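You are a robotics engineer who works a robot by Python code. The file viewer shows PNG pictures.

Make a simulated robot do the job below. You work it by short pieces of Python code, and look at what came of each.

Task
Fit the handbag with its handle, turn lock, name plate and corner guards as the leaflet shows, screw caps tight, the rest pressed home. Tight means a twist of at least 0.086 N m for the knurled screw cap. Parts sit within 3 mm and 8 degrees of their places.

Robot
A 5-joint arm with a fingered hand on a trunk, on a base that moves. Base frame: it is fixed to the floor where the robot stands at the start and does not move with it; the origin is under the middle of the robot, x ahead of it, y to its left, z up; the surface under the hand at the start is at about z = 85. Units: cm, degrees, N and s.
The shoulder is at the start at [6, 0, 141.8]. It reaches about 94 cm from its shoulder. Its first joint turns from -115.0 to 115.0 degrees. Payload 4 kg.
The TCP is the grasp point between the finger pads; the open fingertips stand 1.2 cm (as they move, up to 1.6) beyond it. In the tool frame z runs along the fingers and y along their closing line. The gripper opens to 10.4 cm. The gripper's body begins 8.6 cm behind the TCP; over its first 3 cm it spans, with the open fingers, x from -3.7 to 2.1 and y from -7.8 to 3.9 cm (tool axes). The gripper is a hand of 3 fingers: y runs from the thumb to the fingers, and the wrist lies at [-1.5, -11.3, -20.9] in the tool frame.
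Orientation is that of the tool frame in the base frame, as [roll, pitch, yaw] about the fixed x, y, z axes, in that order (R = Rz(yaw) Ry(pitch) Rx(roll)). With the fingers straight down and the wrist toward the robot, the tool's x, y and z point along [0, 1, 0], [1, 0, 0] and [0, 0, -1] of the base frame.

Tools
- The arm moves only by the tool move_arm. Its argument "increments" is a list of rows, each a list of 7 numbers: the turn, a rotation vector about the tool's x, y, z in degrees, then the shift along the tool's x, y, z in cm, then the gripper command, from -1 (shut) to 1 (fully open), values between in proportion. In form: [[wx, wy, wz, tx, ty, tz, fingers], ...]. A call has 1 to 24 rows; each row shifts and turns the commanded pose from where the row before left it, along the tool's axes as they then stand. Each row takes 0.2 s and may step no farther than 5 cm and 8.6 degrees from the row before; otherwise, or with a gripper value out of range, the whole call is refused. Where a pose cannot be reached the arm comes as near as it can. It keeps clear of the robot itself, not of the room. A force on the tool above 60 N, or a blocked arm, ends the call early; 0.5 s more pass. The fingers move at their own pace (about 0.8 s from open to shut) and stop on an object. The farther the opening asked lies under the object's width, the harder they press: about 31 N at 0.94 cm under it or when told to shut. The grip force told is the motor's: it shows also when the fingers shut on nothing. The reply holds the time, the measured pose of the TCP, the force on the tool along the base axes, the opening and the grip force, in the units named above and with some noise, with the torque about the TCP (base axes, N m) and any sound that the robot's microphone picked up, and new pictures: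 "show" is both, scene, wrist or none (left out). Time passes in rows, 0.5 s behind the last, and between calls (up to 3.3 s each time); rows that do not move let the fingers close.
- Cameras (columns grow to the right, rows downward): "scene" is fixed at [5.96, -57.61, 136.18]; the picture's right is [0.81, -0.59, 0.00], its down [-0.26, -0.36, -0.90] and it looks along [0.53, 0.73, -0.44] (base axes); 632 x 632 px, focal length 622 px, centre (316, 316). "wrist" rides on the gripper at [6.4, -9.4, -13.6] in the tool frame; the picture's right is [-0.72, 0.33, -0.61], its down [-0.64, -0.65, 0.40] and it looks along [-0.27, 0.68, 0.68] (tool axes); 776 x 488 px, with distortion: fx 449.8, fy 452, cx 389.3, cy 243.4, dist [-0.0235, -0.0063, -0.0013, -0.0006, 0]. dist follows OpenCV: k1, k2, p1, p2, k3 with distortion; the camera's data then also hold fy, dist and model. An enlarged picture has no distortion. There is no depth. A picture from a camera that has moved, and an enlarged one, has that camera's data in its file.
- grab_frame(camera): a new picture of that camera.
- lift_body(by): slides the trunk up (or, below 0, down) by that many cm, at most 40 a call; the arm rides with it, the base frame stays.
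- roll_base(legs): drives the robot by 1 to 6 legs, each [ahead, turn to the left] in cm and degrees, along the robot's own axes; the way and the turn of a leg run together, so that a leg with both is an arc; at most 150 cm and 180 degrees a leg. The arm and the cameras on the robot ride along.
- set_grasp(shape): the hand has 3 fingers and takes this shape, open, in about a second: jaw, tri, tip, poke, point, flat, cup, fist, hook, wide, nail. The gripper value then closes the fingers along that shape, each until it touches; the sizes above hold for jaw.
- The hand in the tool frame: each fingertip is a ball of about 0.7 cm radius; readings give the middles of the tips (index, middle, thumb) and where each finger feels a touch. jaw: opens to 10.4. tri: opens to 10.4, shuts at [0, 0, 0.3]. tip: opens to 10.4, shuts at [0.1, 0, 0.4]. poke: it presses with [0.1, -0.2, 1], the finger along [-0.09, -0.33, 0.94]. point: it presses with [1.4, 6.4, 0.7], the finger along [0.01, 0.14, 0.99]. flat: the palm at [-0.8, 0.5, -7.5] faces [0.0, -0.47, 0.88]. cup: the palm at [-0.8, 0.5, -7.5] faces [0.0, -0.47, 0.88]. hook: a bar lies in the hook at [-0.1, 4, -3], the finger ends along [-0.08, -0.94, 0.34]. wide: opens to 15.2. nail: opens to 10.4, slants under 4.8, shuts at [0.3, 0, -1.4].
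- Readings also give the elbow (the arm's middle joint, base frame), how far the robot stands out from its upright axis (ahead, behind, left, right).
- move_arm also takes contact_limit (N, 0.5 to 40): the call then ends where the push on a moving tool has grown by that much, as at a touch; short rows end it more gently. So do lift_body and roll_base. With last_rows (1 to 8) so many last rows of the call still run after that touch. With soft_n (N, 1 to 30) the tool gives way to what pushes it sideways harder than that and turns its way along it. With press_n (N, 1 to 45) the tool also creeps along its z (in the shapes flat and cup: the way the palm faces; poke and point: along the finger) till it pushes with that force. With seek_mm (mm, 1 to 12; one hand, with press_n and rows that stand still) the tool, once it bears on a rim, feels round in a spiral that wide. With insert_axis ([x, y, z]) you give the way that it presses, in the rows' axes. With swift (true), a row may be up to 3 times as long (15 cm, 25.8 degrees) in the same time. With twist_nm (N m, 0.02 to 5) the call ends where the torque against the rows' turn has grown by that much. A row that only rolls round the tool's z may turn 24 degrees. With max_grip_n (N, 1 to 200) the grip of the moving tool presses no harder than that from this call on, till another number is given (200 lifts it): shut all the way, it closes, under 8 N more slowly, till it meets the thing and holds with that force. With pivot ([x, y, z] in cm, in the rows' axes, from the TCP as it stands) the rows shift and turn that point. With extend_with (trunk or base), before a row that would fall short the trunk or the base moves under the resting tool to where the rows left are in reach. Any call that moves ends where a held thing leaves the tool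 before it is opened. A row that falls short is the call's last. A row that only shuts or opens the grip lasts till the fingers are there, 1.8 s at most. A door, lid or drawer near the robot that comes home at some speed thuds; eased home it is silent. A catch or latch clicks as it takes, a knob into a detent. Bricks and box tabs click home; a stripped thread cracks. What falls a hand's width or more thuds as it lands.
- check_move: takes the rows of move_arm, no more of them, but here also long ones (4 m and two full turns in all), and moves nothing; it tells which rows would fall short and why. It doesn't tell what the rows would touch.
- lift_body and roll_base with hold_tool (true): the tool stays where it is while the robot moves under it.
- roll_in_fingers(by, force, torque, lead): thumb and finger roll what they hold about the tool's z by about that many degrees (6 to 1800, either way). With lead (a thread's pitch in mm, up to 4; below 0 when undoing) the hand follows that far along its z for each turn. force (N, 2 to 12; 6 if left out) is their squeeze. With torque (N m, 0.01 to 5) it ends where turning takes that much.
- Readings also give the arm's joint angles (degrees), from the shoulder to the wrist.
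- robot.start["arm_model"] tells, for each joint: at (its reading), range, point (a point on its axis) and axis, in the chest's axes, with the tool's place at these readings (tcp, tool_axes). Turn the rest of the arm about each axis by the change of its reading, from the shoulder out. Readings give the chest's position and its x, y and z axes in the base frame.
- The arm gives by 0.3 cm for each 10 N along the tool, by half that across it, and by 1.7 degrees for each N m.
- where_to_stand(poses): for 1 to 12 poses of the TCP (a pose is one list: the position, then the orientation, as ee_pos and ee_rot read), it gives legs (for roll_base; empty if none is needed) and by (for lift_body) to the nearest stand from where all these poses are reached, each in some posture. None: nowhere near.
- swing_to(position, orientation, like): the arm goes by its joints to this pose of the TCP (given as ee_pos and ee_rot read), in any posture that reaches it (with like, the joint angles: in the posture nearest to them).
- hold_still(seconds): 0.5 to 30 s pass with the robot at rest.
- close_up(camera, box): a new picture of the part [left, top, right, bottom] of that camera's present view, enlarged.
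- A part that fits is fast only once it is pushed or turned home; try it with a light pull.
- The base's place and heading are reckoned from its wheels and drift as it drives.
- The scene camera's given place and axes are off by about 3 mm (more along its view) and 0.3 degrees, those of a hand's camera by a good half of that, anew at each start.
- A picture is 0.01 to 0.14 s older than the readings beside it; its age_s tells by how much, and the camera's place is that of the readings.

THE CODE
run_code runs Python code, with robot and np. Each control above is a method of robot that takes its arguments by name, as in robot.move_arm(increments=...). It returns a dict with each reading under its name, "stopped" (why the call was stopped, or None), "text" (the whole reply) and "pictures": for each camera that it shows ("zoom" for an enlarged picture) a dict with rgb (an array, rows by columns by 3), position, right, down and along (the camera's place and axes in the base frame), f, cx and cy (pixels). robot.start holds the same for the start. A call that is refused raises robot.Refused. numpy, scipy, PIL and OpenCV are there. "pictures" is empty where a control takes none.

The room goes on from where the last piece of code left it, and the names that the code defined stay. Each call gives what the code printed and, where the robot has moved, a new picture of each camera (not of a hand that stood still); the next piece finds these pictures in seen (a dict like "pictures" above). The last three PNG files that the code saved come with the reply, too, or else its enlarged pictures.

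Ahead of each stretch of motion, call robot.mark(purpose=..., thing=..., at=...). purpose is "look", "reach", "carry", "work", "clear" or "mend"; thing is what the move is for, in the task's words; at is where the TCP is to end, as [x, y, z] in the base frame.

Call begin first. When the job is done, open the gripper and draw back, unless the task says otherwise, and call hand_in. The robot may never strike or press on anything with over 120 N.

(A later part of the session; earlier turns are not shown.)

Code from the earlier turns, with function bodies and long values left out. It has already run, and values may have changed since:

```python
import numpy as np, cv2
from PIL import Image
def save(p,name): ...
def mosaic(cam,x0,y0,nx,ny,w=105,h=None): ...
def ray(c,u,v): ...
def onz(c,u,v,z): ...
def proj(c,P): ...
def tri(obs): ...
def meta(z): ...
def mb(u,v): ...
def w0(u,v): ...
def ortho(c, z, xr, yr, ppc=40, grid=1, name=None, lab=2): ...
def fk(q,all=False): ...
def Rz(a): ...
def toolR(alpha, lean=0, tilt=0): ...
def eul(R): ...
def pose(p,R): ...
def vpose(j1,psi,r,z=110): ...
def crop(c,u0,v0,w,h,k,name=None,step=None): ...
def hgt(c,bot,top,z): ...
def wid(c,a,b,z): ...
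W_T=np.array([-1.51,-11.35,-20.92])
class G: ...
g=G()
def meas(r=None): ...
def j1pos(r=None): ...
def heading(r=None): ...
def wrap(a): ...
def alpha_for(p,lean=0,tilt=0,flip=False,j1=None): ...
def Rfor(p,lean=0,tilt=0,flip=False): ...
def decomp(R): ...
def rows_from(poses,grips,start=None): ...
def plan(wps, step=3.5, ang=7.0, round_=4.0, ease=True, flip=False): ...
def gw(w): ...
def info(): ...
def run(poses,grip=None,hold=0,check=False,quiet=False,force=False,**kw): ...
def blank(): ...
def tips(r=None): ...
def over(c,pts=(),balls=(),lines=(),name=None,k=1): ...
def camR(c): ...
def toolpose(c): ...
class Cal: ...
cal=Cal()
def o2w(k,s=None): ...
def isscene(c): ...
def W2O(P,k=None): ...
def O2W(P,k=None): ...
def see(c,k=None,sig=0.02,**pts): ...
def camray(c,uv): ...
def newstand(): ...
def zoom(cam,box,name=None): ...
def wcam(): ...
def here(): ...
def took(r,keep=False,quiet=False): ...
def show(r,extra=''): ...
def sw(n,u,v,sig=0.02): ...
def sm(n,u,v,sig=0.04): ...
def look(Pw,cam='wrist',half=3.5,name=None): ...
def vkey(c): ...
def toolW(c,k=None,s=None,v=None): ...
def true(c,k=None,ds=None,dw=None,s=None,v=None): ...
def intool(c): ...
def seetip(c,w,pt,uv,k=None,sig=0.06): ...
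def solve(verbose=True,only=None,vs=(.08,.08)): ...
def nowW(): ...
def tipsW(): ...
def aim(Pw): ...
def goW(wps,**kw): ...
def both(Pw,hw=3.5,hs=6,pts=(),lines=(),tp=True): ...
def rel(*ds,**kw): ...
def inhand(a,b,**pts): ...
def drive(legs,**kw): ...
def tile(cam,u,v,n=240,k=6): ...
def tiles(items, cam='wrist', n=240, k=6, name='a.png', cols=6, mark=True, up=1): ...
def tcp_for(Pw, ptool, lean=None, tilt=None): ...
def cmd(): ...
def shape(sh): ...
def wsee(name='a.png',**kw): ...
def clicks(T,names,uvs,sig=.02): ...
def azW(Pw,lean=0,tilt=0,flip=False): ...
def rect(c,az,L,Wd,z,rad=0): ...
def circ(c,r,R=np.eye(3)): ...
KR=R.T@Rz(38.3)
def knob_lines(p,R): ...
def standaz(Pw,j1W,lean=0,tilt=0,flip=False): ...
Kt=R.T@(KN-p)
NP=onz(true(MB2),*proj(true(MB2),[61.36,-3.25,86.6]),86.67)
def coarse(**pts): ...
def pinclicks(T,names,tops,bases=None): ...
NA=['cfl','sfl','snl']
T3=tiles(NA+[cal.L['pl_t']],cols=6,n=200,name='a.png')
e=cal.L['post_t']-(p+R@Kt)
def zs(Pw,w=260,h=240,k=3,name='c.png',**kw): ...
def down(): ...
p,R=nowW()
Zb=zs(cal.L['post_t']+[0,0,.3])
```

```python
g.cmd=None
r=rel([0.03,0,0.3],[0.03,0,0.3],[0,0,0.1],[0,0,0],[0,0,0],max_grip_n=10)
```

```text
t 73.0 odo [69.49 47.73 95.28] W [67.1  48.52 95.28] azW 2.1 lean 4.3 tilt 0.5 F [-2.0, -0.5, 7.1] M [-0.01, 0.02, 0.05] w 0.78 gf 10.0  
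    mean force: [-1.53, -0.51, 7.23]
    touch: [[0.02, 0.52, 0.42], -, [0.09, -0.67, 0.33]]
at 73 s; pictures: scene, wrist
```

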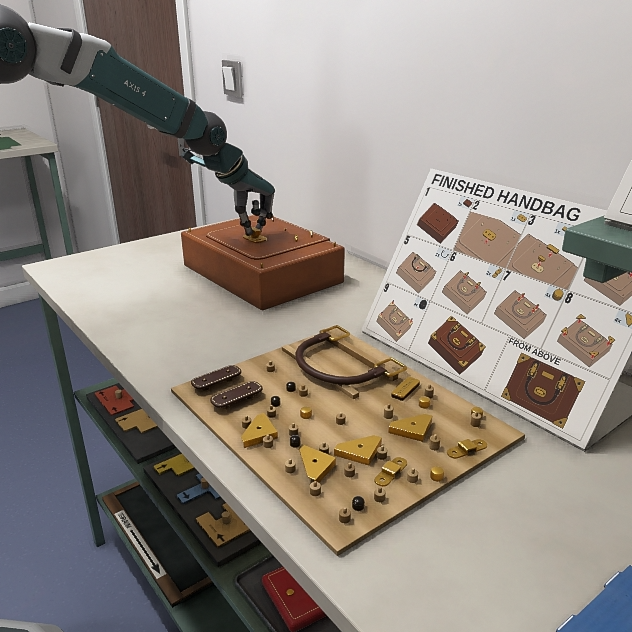

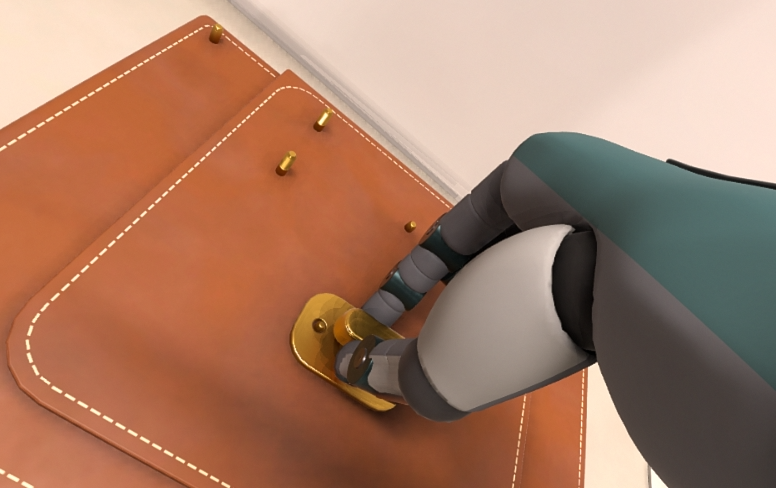

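```python
def rel(*ds,fix=False,**kw):
    p,R=cmd(); A,_t=o2w(cal.k); poses=[]
    if not fix: g.cmd=(p,Rfor(p,g.lean,g.tilt,g.flip)); g.lock=True
    for d in ds:
        p=p+A.T@np.array(d,float); poses.append((p,Rfor(p,g.lean,g.tilt,g.flip)))
    try: return run(poses,**kw)
    finally: g.lock=False
def cmd():
    if not getattr(g,'lock',False) and g.cmd is not None and np.linalg.norm(g.cmd[0]-here()[0])>0.25 and np.linalg.norm(g.st['force'])<2.2: g.cmd=None
    return g.cmd if g.cmd is not None else here()
r=rel([0,0,0.35],[0,0,0.35],[0,0,0],[0,0,0])
```

```text
t 73.9 odo [69.44 47.83 95.43] W [67.05 48.62 95.43] azW 2.1 lean 4.3 tilt 0.8 F [-1.8, -2.0, -2.5] M [-0.01, 0.0, 0.03] w 0.65 gf 10.8  
    mean force: [-1.92, -1.88, -2.42]
    touch: [[0.14, 0.6, 0.35], -, [0.07, -0.67, 0.38]]
at 74 s; pictures: scene, wrist
```

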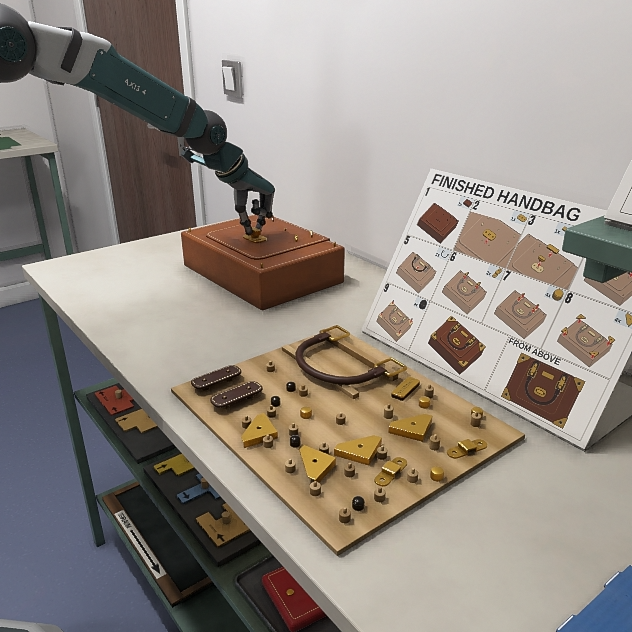

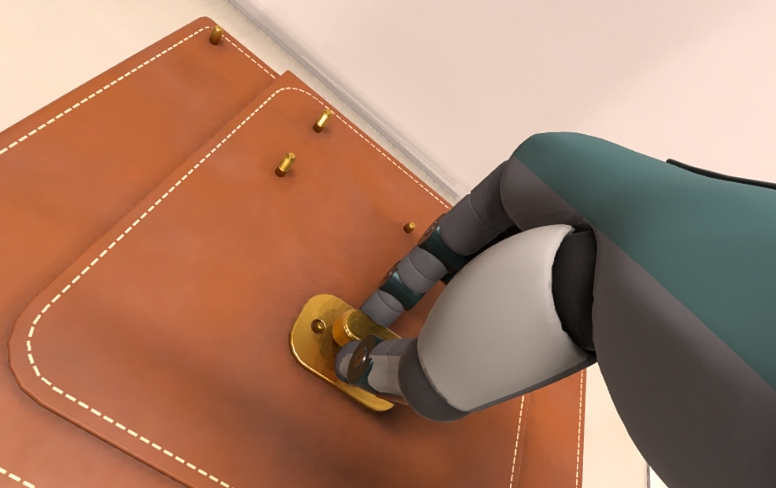

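```python
robot.mark(purpose='clear',thing='knob of the turn lock',at=[59,46,100])
r=rel([0,0,-0.1],[0,0,0],[0,0,0.3],grip=[gw(2.0),gw(3.2),gw(3.4)])
r=goW([[67,48.6,99.5],([59,46,100.5],8,0)],step=2.5,round_=3)
Za=look(cal.L['post_t']+[0,0,.3],'wrist',3)
B=cal.L['post_b']+[0,0,.3]
over(true(Za),lines=[rect(B,93.5,3.1,1.28,B[2]+1.6,.6),rect(B,93.5,5.4,3.4,B[2],1.1)],name='a.png')
def j1_for(Pw,al,lean,x,tilt=0):
    f=lambda y: wrap(standaz(Pw,np.array([x,y,0]),lean,tilt)-al)
    from scipy.optimize import brentq
    y=brentq(f,Pw[1]-110,Pw[1]+110); Wp=np.array(Pw)+toolR(al,lean,tilt)@W_T
    return round(y,1),round(np.hypot(Wp[0]-x,Wp[1]-y),1),round(Wp[2],1)
for le in (20,22,24,26):
    print(le,[(x,j1_for(NP+[0,0,.5],-71.2,le,x)) for x in (4,5.5)],[(x,j1_for(cal.L['np_t']+[0,0,1],3.5,le,x)) for x in (5,6.5)])
print(O2W(g.st['chest position']))
```

```text
t 75.5 odo [69.51 47.8  95.84] W [67.12 48.59 95.84] azW 2.2 lean 4.4 tilt 0.6 F [-0.3, 1.0, 0.2] M [0.02, -0.03, 0.01] w 3.35 gf 0.0  
t 77.2 odo [ 61.35  45.23 100.43] W [ 59.    45.91 100.43] azW -4.0 lean 8.0 tilt -0.1 F [0.0, 0.4, 0.9] M [0.02, 0.02, -0.01] w 3.37 gf 0.1  
20 [(4, (53.1, np.float64(66.5), np.float64(106.3))), (5.5, (51.5, np.float64(64.3), np.float64(106.3)))] [(5, (8.3, np.float64(66.8), np.float64(114.1))), (6.5, (9.1, np.float64(65.1), np.float64(114.1)))]
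22 [(4, (49.0, np.float64(63.2), np.float64(106.0))), (5.5, (47.5, np.float64(61.1), np.float64(106.0)))] [(5, (4.9, np.float64(68.1), np.float64(113.8))), (6.5, (5.8, np.float64(66.4), np.float64(113.8)))]
24 [(4, (45.3, np.float64(60.4), np.float64(105.7))), (5.5, (43.9, np.float64(58.3), np.float64(105.7)))] [(5, (1.5, np.float64(69.6), np.float64(113.5))), (6.5, (2.5, np.float64(67.8), np.float64(113.5)))]
26 [(4, (42.0, np.float64(57.9), np.float64(105.3))), (5.5, (40.7, np.float64(55.9), np.float64(105.3)))] [(5, (-1.8, np.float64(71.1), np.float64(113.1))), (6.5, (-0.8, np.float64(69.3), np.float64(113.1)))]
[-11.182  31.588 119.78 ]
at 77 s; pictures: scene, wrist, a.png
```

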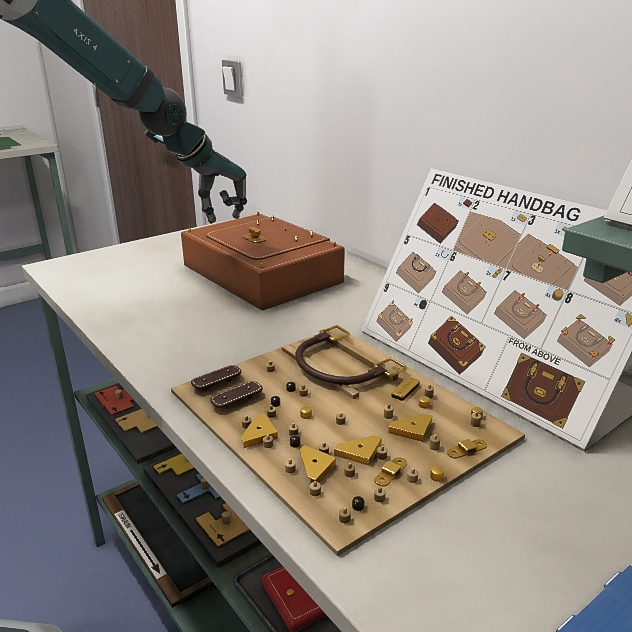

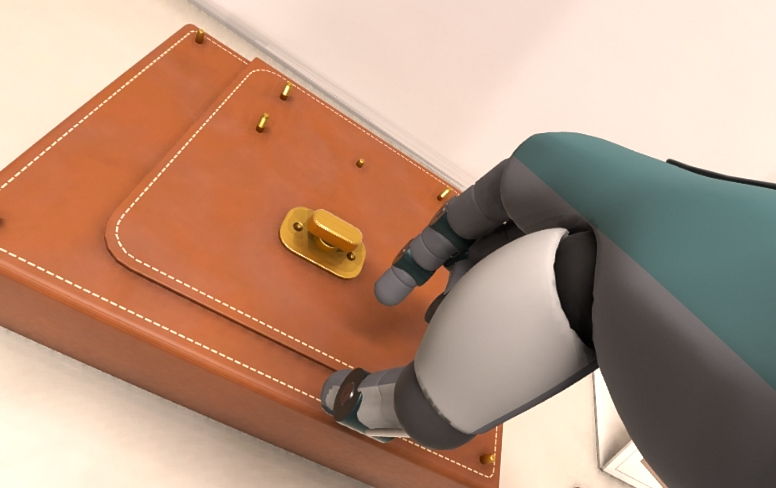

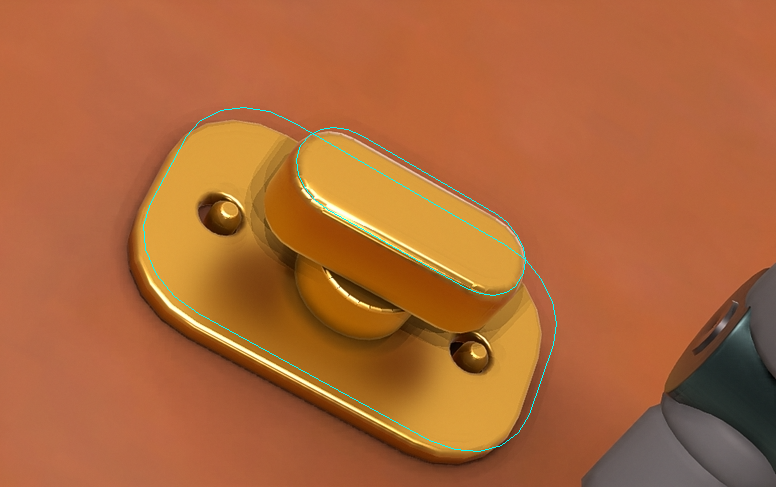

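```python
robot.mark(purpose='reach',thing='name plate',at=[61.3,-3.3,87.2])
drive([[20.5,21.7],[0,-38.5]])
g.lean=20
r=goW([([60,8,99],16,0),(NP+[-2.5,0.5,7],20,0)],round_=12,grip=gw(3.0))
```

```text
t 80.7 odo [ 73.5   42.87 100.45] W [ 71.18  43.72 100.45] azW -19.7 lean 7.8 tilt -0.0 F [-0.2, 0.4, 0.0] M [-0.03, -0.02, 0.0] w 3.37 gf 0.0  
   J1 W [  4.913  52.204 119.939] heading W 31.03 odo [2.11, 49.3, 30.3]
t 84.6 odo [60.41 -3.61 93.54] W [58.77 -2.94 93.54] azW -72.3 lean 19.9 tilt 0.1 F [-0.4, 0.6, 0.0] M [0.0, -0.01, -0.01] w 2.95 gf 0.1
at 85 s; pictures: scene, wrist
```

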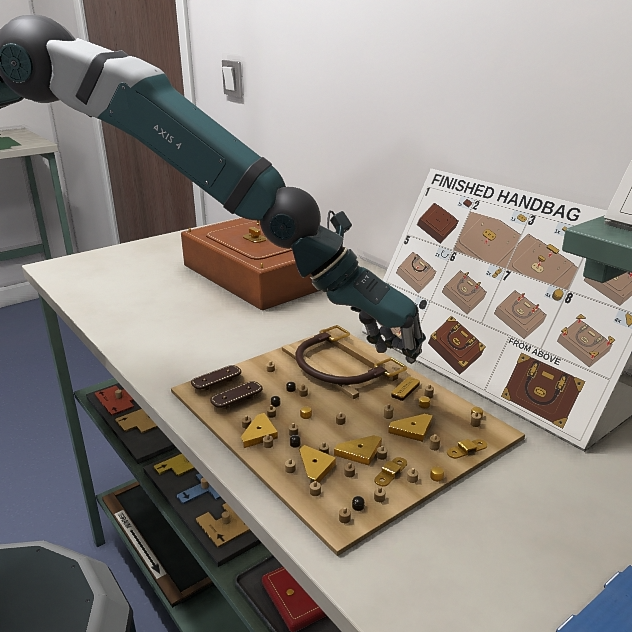

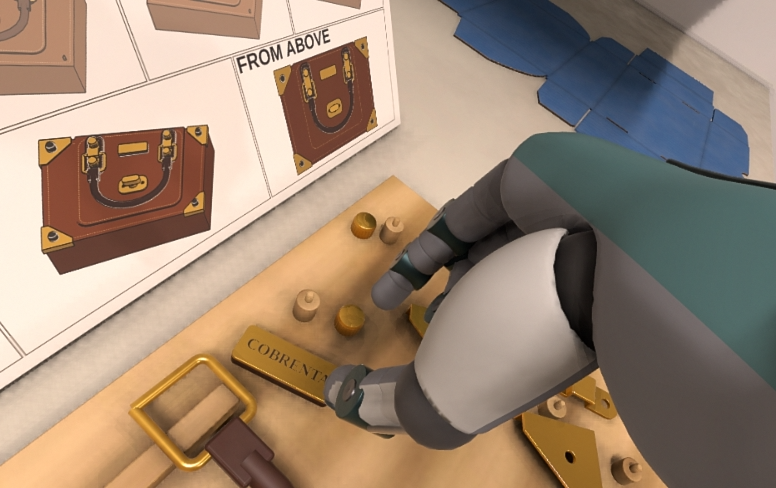

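```python
coarse(pm=(309,296),p_far=(396,224),gcap2=(351,316),gcap3=(365,222),board_fr=(393,175),G3=(570,456))
NA=['pm','p_far','gcap2','gcap3','G3','board_fr']
T3=tiles(NA,cols=6,n=220,name='a.png')
zoom('wrist',[30,110,230,280],'b.png'); ZL=zoom('wrist',[260,30,390,180],'c.png')
```

```text
rms cm 0.122 worst [(('p_far', 5, 'W'), [0.05, -0.26]), (('G3', 5, 'W'), [-0.01, 0.1]), (('board_fr', 5, 'W'), [-0.04, 0.06])]
stand 5 [-2.01  -0.201  0.122] view [ 0.003 -0.     0.018 -0.002 -0.003 -0.003]
at 85 s; pictures: a.png, b.png, c.png
```

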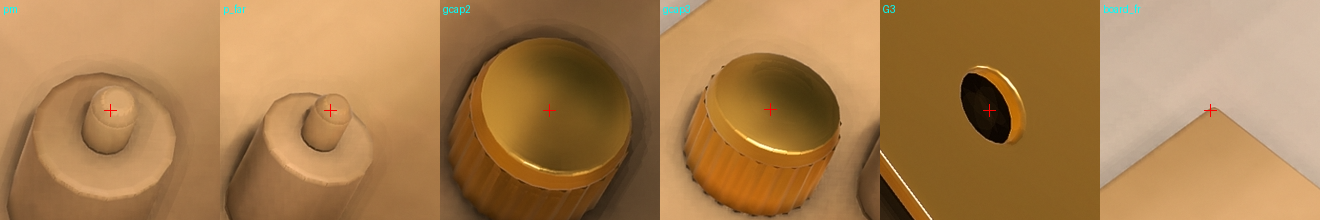

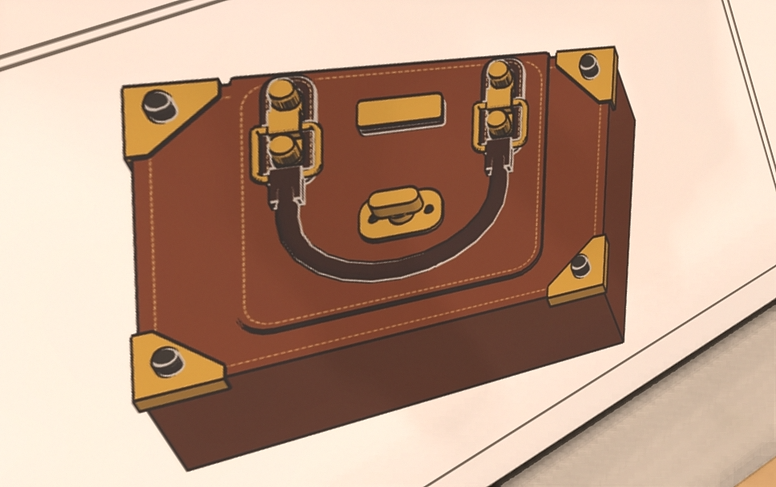

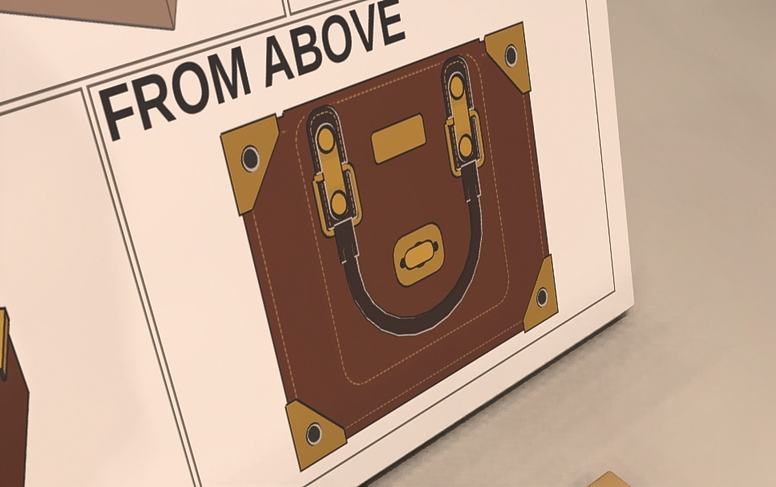

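```python
clicks(T3,NA,[(115,101),(335,103),(555,104),(776,102),(994,105),(1214,107)]); solve()
uN=Rz(18.8)@[1,0,0]
PN=NP-0.9*uN; PN[2]=86.85
tg=tcp_for(PN,[0,0,0.37]); print(tg,azW(tg,20))
r=goW([tg+[0,0,3.5],tg+[0,0,1.6]],step=1.6,round_=2,grip=gw(2.75))
Za,Zb=both(NP+[0,0,.8],hw=3.2,hs=6,pts=[cal.L['pm'],cal.L['gcap2']],lines=[rect(NP,18.8,5.4,2.0,86.67,.35)])
```

```text
rms cm 0.038 worst [(('tip', 1, 'W'), [-0.13, 0.11]), (('rail_b', 0, 'S'), [-0.09, 0.06]), (('tip', 1, 'S'), [0.18, -0.06])]
scene [-0.189  0.102  0.166 -0.034  0.24  -0.027] 
wrist [-0.075  0.172  0.114  0.31   0.262 -0.041] +- [0.045 0.044 0.062 0.086 0.082 0.121]
stand 5 [-2.123 -0.232  0.22 ] view [ 0.002 -0.    -0.044 -0.003 -0.    -0.003]
[60.309 -3.656 87.198] -72.03750810854018
t 86.2 odo [62.36 -3.67 88.8 ] W [60.44 -3.67 88.8 ] azW -72.2 lean 20.1 tilt 0.3 F [0.2, 0.3, 0.0] M [-0.02, -0.02, 0.0] w 3.07 gf 0.1
at 86 s; pictures: scene, wrist, a.png, b.png
```

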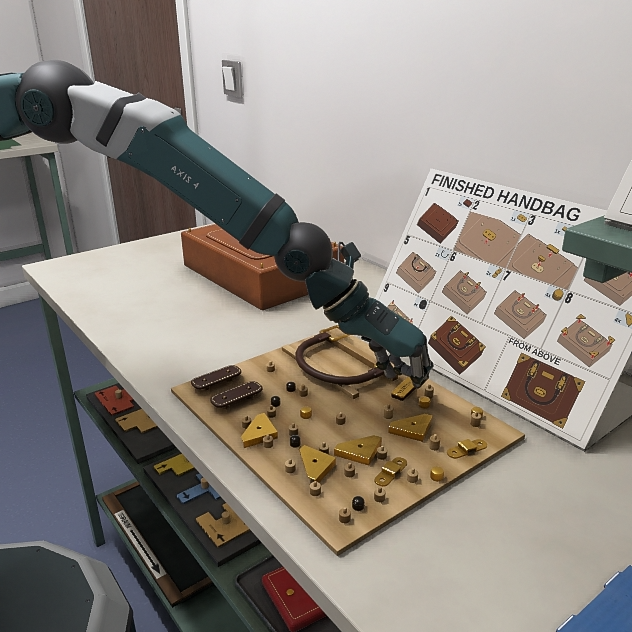

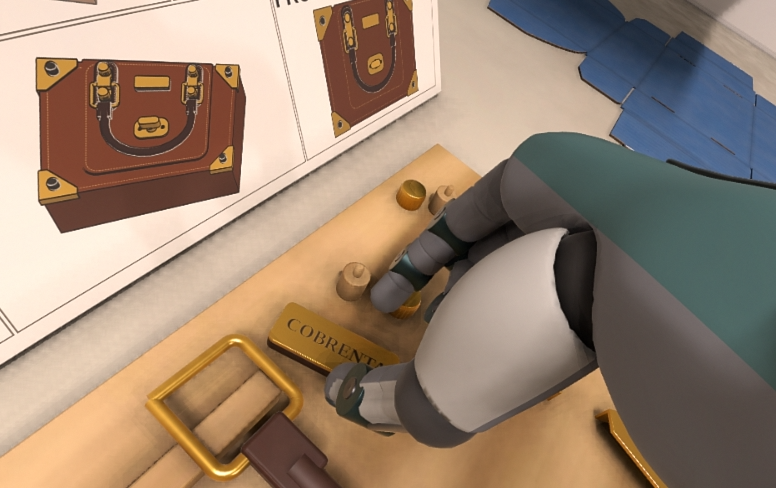

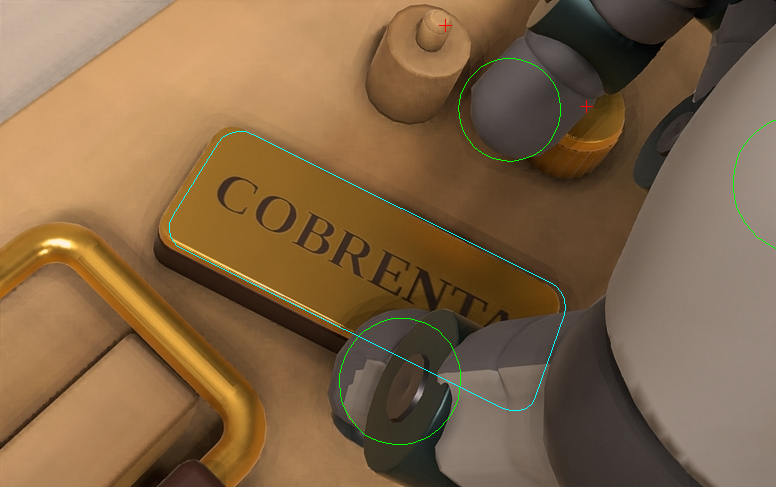

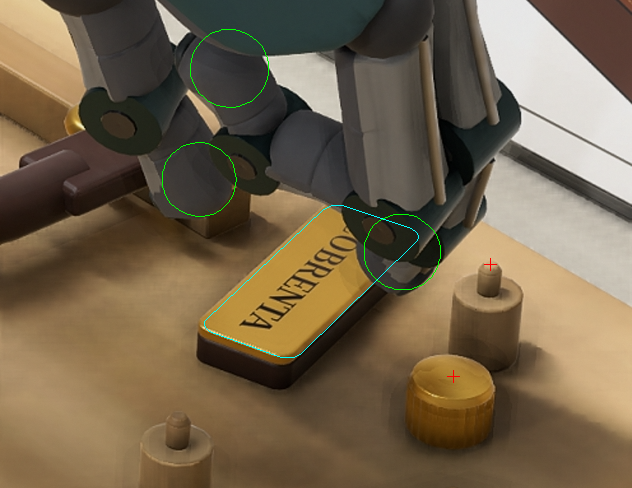

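```python
r=rel([0,0,-.5],[0,0,-.5],[0,0,-.3],[0,0,-.2],[0,0,-.15],[0,0,-.15],[0,0,-.1],contact_limit=2.5)
print(g.st['fingertips'],tipsW())
```

```text
t 88.2 odo [62.25 -3.72 86.95] W [60.33 -3.72 86.95] azW -72.2 lean 20.0 tilt 0.3 F [-0.5, -0.8, 1.6] M [0.01, 0.03, 0.01] w 3.00 gf 0.0 STOP: stopped in row 7: the force on the tool changed by as much as was asked; the commanded pose now lies on the row's line, as far along as the tool got 
    touch: [-, -, [-0.55, -2.43, 1.08]]
    stopped in row 7: the force on the tool changed by as much as was asked; the commanded pose now lies on the row's line, as far along as the tool got
[[0.11, 2.04, 0.43], [-0.94, -0.37, -4.65], [-0.01, -2.2, 0.29]] [[61.195 -5.587 86.569]
 [57.868 -4.144 90.993]
 [59.749 -1.599 86.68 ]]
at 88 s; pictures: scene, wrist
```

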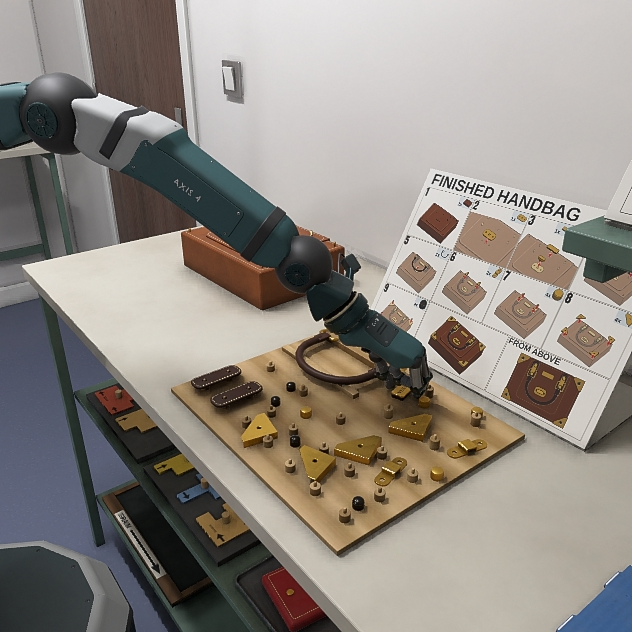

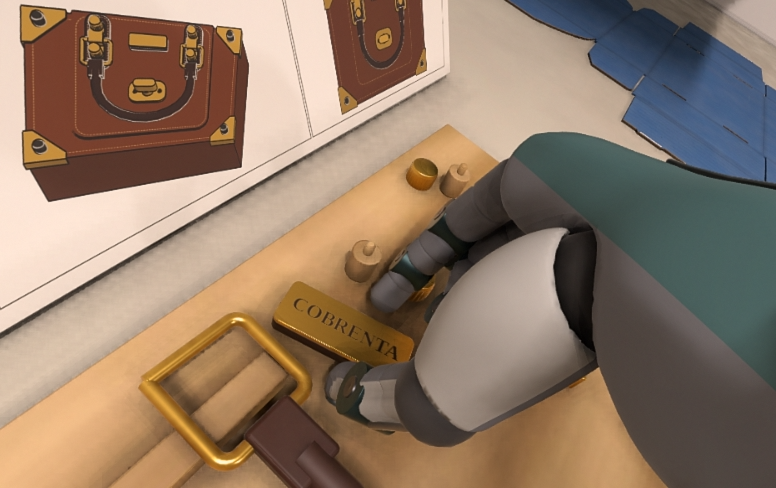

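```python
r=rel([0,0,.03],[0,0,0],[0,0,0],grip=-1,max_grip_n=6); print(g.st['fingertips'])
Za,Zb=both(NP,hw=2.6,hs=5,pts=[cal.L['pm'],cal.L['gcap2']],lines=[rect(NP,18.8,5.4,2.0,86.67,.35)],tp=False)
```

```text
t 89.7 odo [62.38 -3.74 87.21] W [60.46 -3.74 87.21] azW -72.3 lean 20.1 tilt 0.3 F [0.1, 0.4, 3.3] M [0.04, -0.03, 0.01] w 1.58 gf 5.1  
    mean force: [-0.22, -0.28, 1.64]
    touch: [[0.04, 1.06, 0.57], -, [-0.13, -0.93, 0.61]]
[[0.15, 1.5, 0.4], [-0.88, -0.31, -5.2], [-0.04, -1.43, 0.3]]
at 90 s; pictures: scene, wrist, a.png, b.png
```

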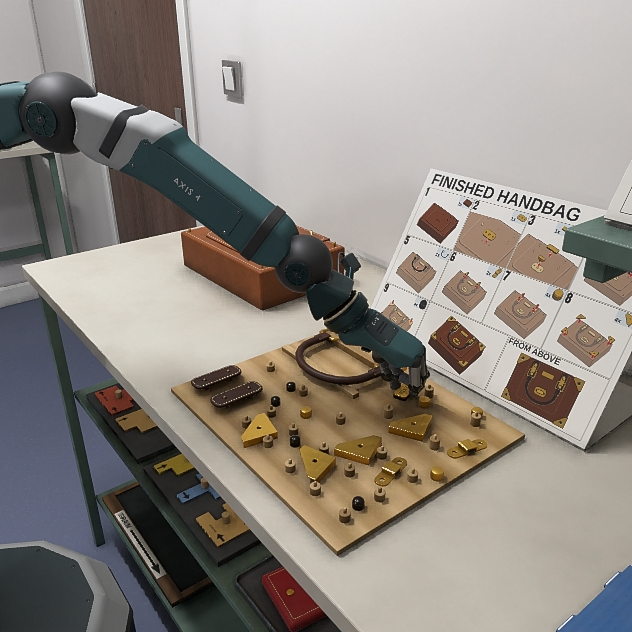

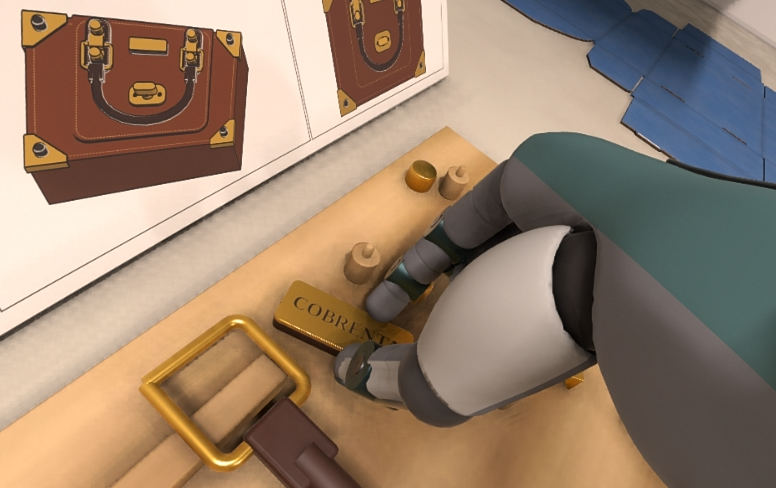

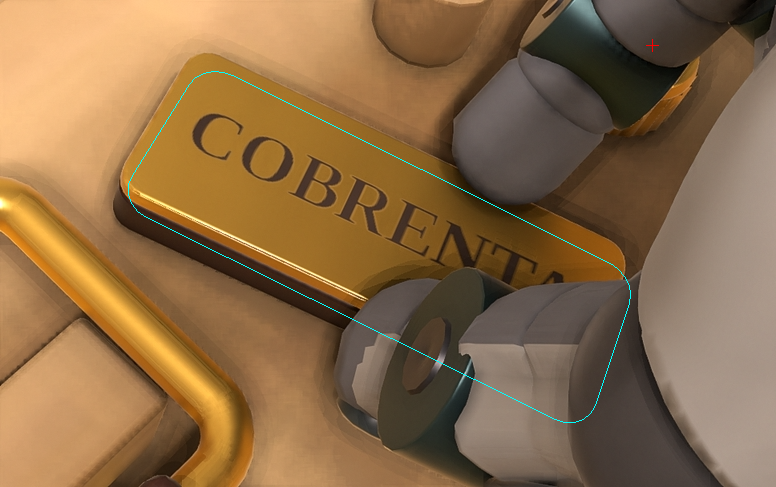

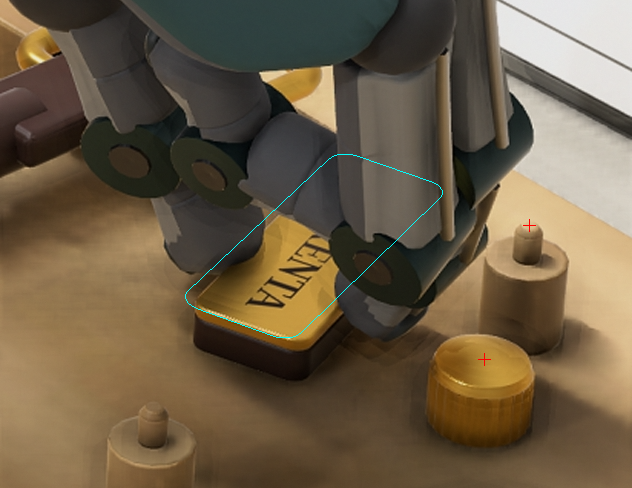

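```python
robot.mark(purpose='carry',thing='name plate',at=[75.0,48.3,94.8])
r=rel([0,0,.25],[0,0,.3],[0,0,.4],[0,0,.4]); print(g.st['fingertips'])
Za,Zb=both(NP+[0,0,1],hw=2.6,hs=5,tp=False)
```

```text
t 91.3 odo [62.2  -3.67 88.31] W [60.28 -3.67 88.31] azW -72.3 lean 20.1 tilt 0.3 F [0.2, -0.1, -0.7] M [-0.01, 0.0, -0.03] w 0.00 gf 4.0 STOP: stopped in row 4: the held thing left the tool; the commanded pose is now the measured one 
    stopped in row 4: the held thing left the tool; the commanded pose is now the measured one
[[0.07, 0.78, 0.38], [-0.95, -0.3, -4.7], [-0.02, -0.55, 0.3]]
at 91 s; pictures: scene, wrist, a.png, b.png
```

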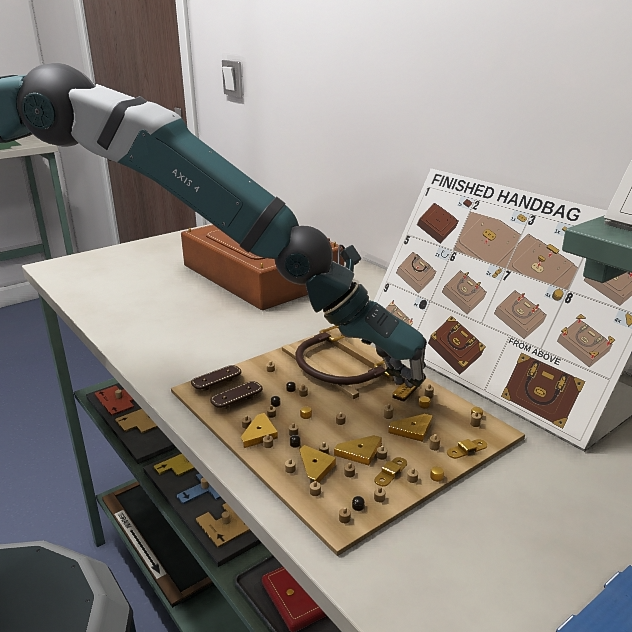

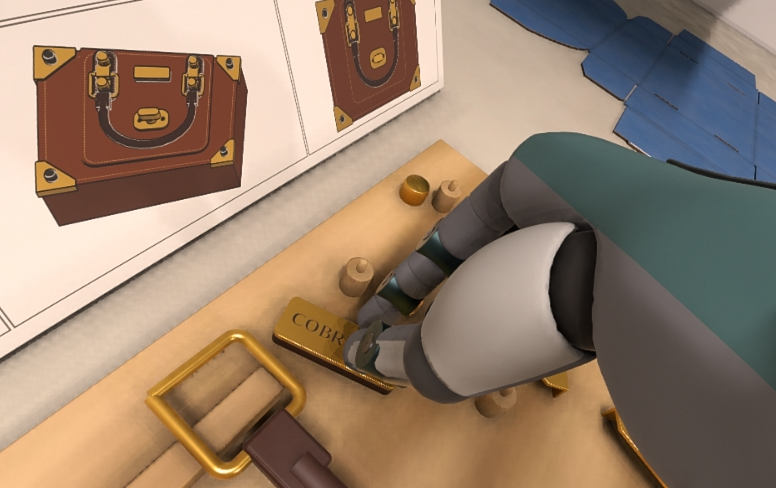

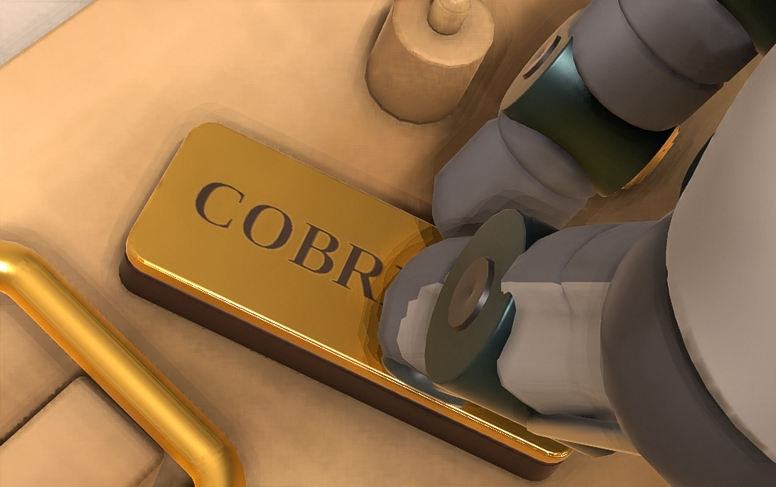

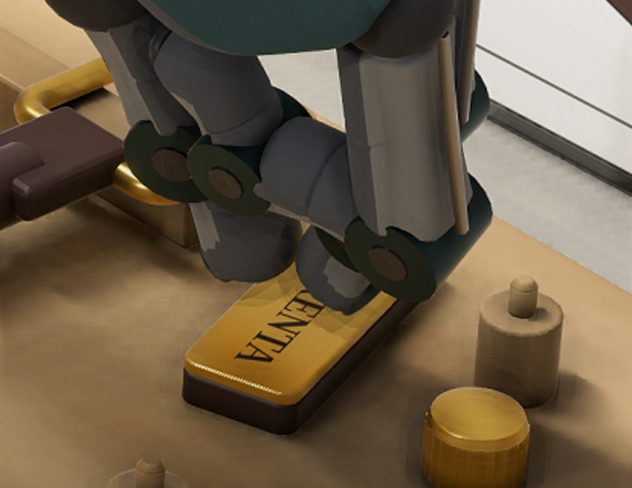

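```python
robot.mark(purpose='mend',thing='name plate',at=[60.3,-3.7,86.0])
r=rel([0,0,1.2],[0,0,1.6],[0,0,.8],grip=[gw(1.5),gw(3),gw(4)])
shape('nail')
r=rel([0,0,-.3],[0,0,-.6],[0,0,-.6],[0,0,-.3],[0,0,0],grip=[gw(7),gw(4.5),gw(3.1),gw(3.1),gw(3.1)]); print(g.st['fingertips'])
p,R=nowW(); Za,Zb=both(p+[0,0,0],hw=3.6,hs=7)
```

```text
t 92.4 odo [62.28 -3.8  91.83] W [60.36 -3.8  91.83] azW -72.2 lean 20.0 tilt 0.3 F [0.4, -0.1, 0.3] M [-0.01, -0.01, -0.03] w 3.79 gf 0.1  
t 93.3 odo [62.28 -3.8  91.84] W [60.36 -3.81 91.84] azW -72.2 lean 20.0 tilt 0.3 F [-0.4, 0.6, -0.6] M [0.03, -0.01, -0.03] w 9.31 gf 0.1  
   tips [[0.03, 5.74, 0.35], [-0.95, -0.3, -4.7], [0.0, -5.91, 0.22]]
t 95.2 odo [62.24 -3.73 90.05] W [60.32 -3.73 90.05] azW -72.3 lean 20.0 tilt 0.3 F [-0.1, 0.2, -0.3] M [0.02, 0.02, 0.02] w 3.41 gf 3.9  
[[0.22, 2.29, -1.44], [-0.93, -0.36, -4.67], [0.25, -2.54, -1.57]]
at 95 s; pictures: scene, wrist, a.png, b.png
```

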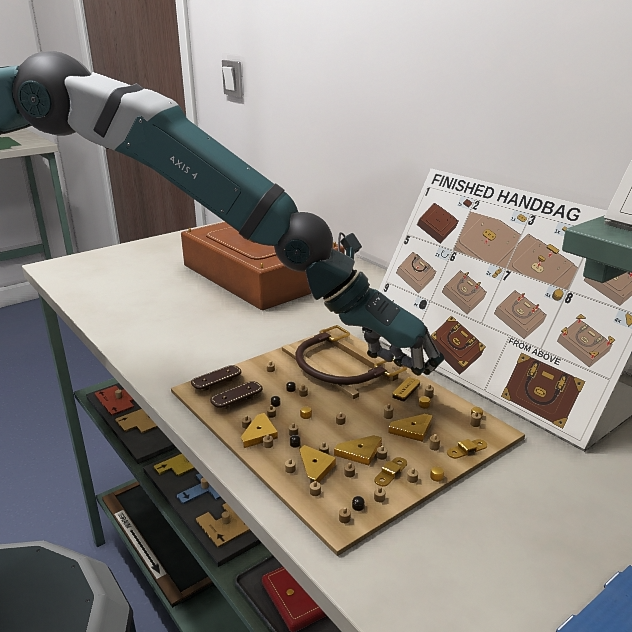

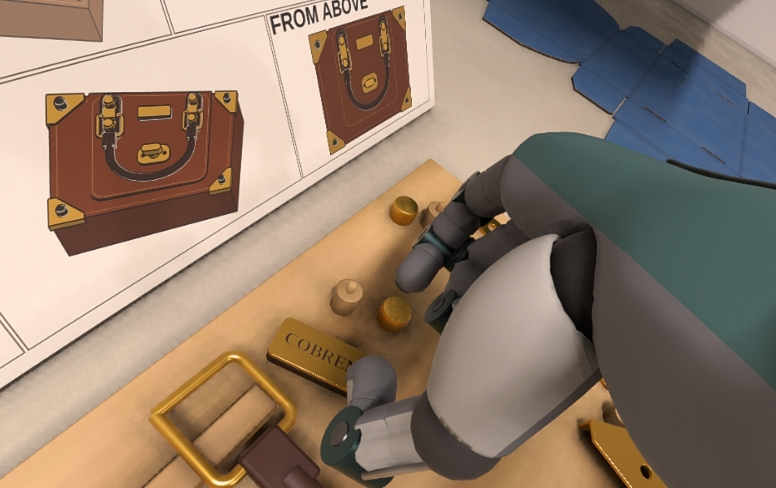

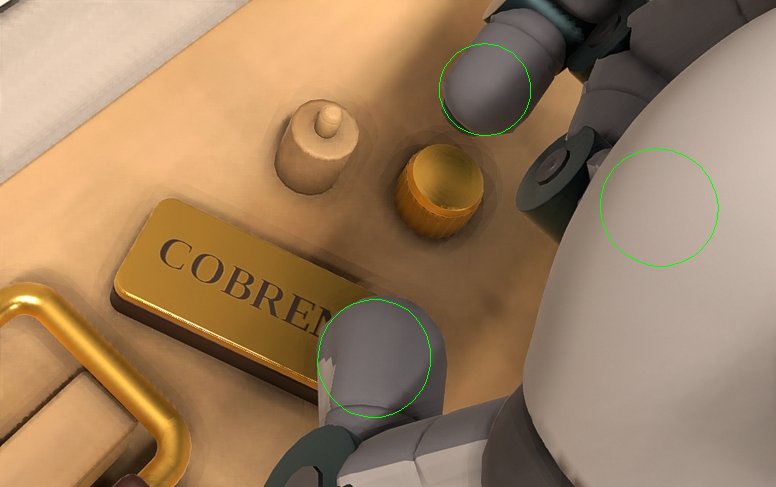

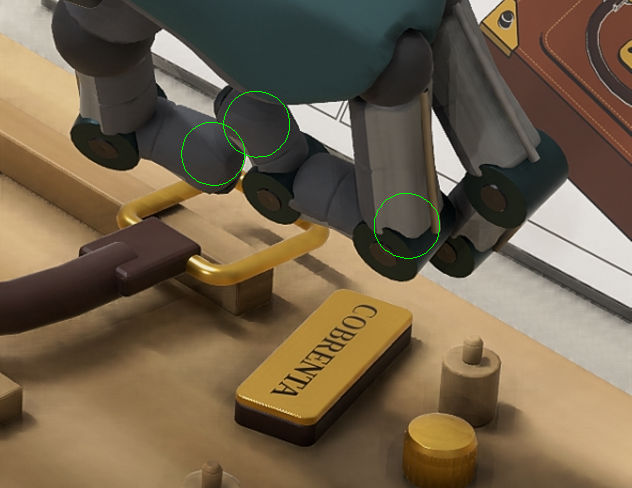

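```python
shape('tip')
MB3=look(NP,'scene',6)
A1=ortho(true(MB3),86.67,(57,66),(-8,1),ppc=70,grid=1,lab=1); Zw=look(NP,'wrist',4); A2=ortho(true(Zw),86.67,(57,66),(-8,1),ppc=70,grid=1,lab=1)
Image.fromarray(np.hstack([np.array(A1),np.array(A2)])).save('a.png')
NA=['pm','gcap2','gcap3','board_fr']; T3=tiles(NA,n=220,name='b.png')
```

```text
t 96.1 odo [62.23 -3.72 90.06] W [60.31 -3.73 90.06] azW -72.3 lean 20.0 tilt 0.2 F [0.9, 0.4, 0.5] M [-0.03, -0.01, 0.03] w 9.42 gf 0.1  
   tips [[0.0, 5.6, 0.26], [-0.93, -0.36, -4.67], [0.22, -5.69, 0.26]]
at 98 s; pictures: scene, wrist, a.png, b.png
```

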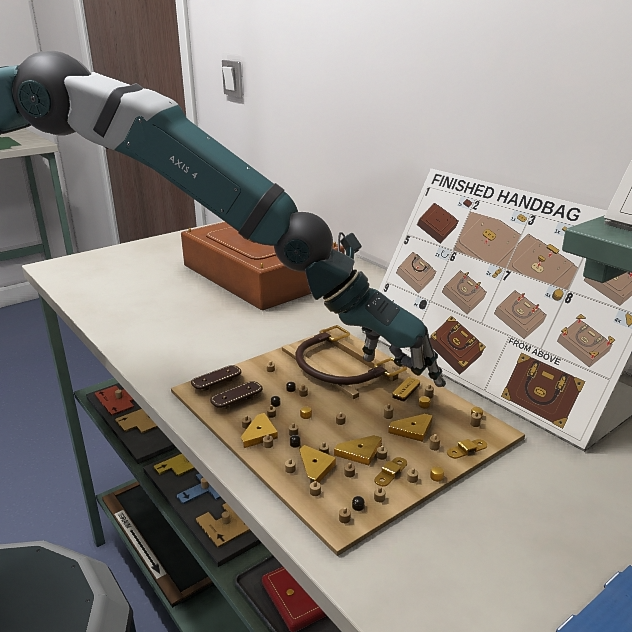

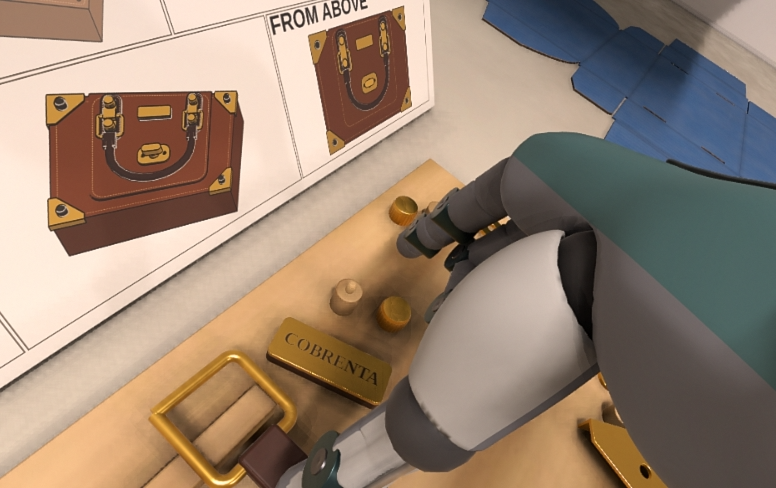

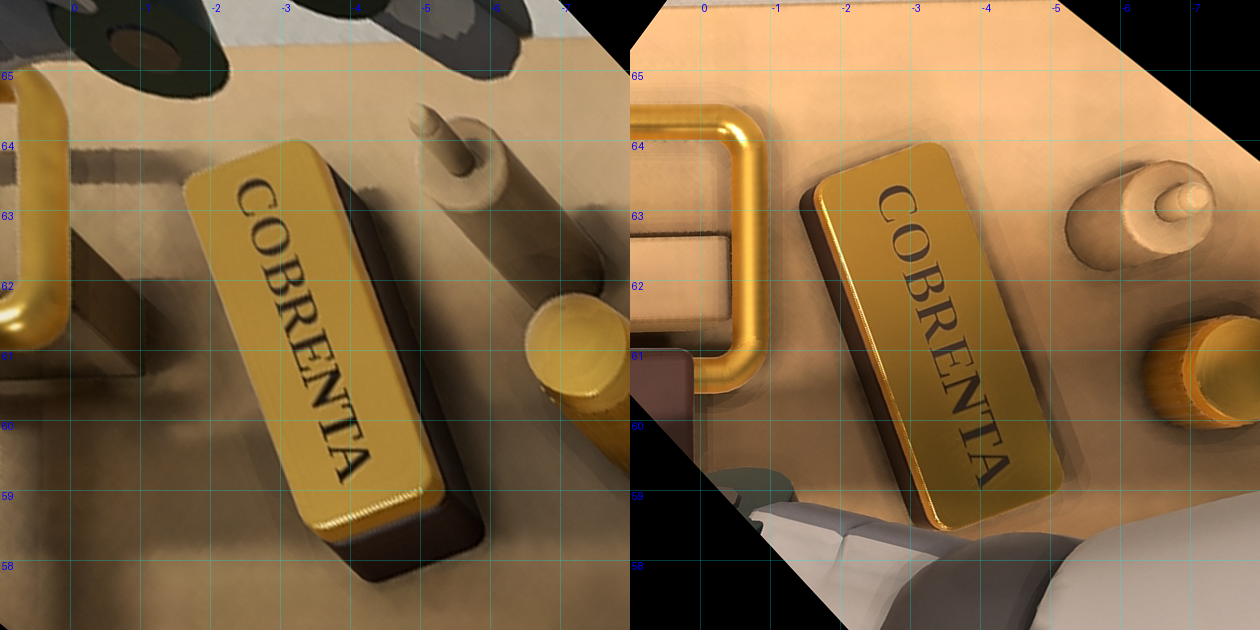

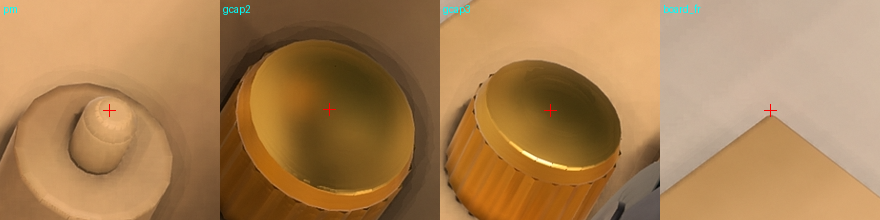

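```python
NP=np.array([61.2,-3.43,86.67]); uN=Rz(20)@[1,0,0]; PN=NP-0.9*uN; PN[2]=86.66
tg=tcp_for(PN,[0,0,0.36]); g.cmd=None
r=goW([tg+[0,0,2.2]],step=.3,grip=[gw(6),gw(3.5),gw(2.9),gw(2.9)],ease=False)
r=goW([tg],step=.5,contact_limit=2.5,grip=gw(2.9))
r=rel([0,0,0],[0,0,0],grip=gw(1.5),max_grip_n=5)
p0,R0_=g.cmd; c0=p0+R0_@[0,0,.36]; A,_=o2w(cal.k); poses=[]
for t in np.linspace(0,1,11)[1:]:
    tt=t*t*(3-2*t); le=20*(1-tt); c=c0+A.T@np.array([-1.85,-0.55,-0.05])*min(1,tt*1.25)
    p=c.copy()
    for i in range(3): p=c-Rfor(p,le)@[0,0,.36]
    poses.append((p,Rfor(p,le)))
g.lock=True; r=run(poses); g.lock=False; g.lean=0
print(g.st['fingertips'])
Za,Zb=both(nowW()[0]+[.5,.5,-.3],hw=3,hs=5,tp=False)
```

```text
t 101.2 odo [62.13 -3.86 89.21] W [60.21 -3.86 89.21] azW -72.2 lean 20.0 tilt 0.3 F [-0.1, -0.4, 0.0] M [0.0, -0.02, -0.02] w 3.68 gf 0.1  
t 103.8 odo [62.3  -3.73 87.03] W [60.38 -3.73 87.03] azW -72.3 lean 20.0 tilt 0.2 F [-0.7, 0.0, 0.0] M [0.0, -0.03, -0.01] w 2.69 gf 0.1 STOP: stopped in row 7: the force on the tool changed by as much as was asked; the commanded pose now lies on the row's line, as far along as the tool got 
    touch: [-, -, [-0.61, -2.46, 1.28]]
    stopped in row 7: the force on the tool changed by as much as was asked; the commanded pose now lies on the row's line, as far along as the tool got
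t 104.7 odo [62.3  -3.74 87.04] W [60.38 -3.74 87.04] azW -72.4 lean 20.0 tilt 0.2 F [-0.2, -0.5, 1.3] M [0.02, -0.02, 0.02] w 1.40 gf 3.0  
    mean force: [0.05, -0.16, 1.02]
    touch: [[0.01, 0.95, 0.51], -, [-0.05, -0.93, 0.54]]
t 107.2 odo [60.42 -4.42 87.13] W [58.5  -4.42 87.13] azW -47.7 lean -0.1 tilt -0.0 F [-0.2, 0.6, 1.8] M [-0.02, 0.02, -0.03] w 1.69 gf 4.5  
    touch: [[-0.01, 0.86, 0.54], -, [0.04, -1.14, 0.52]]
[[0.01, 1.38, 0.32], [-0.79, -0.35, -5.32], [-0.02, -1.62, 0.31]]
at 107 s; pictures: scene, wrist, a.png, b.png
```

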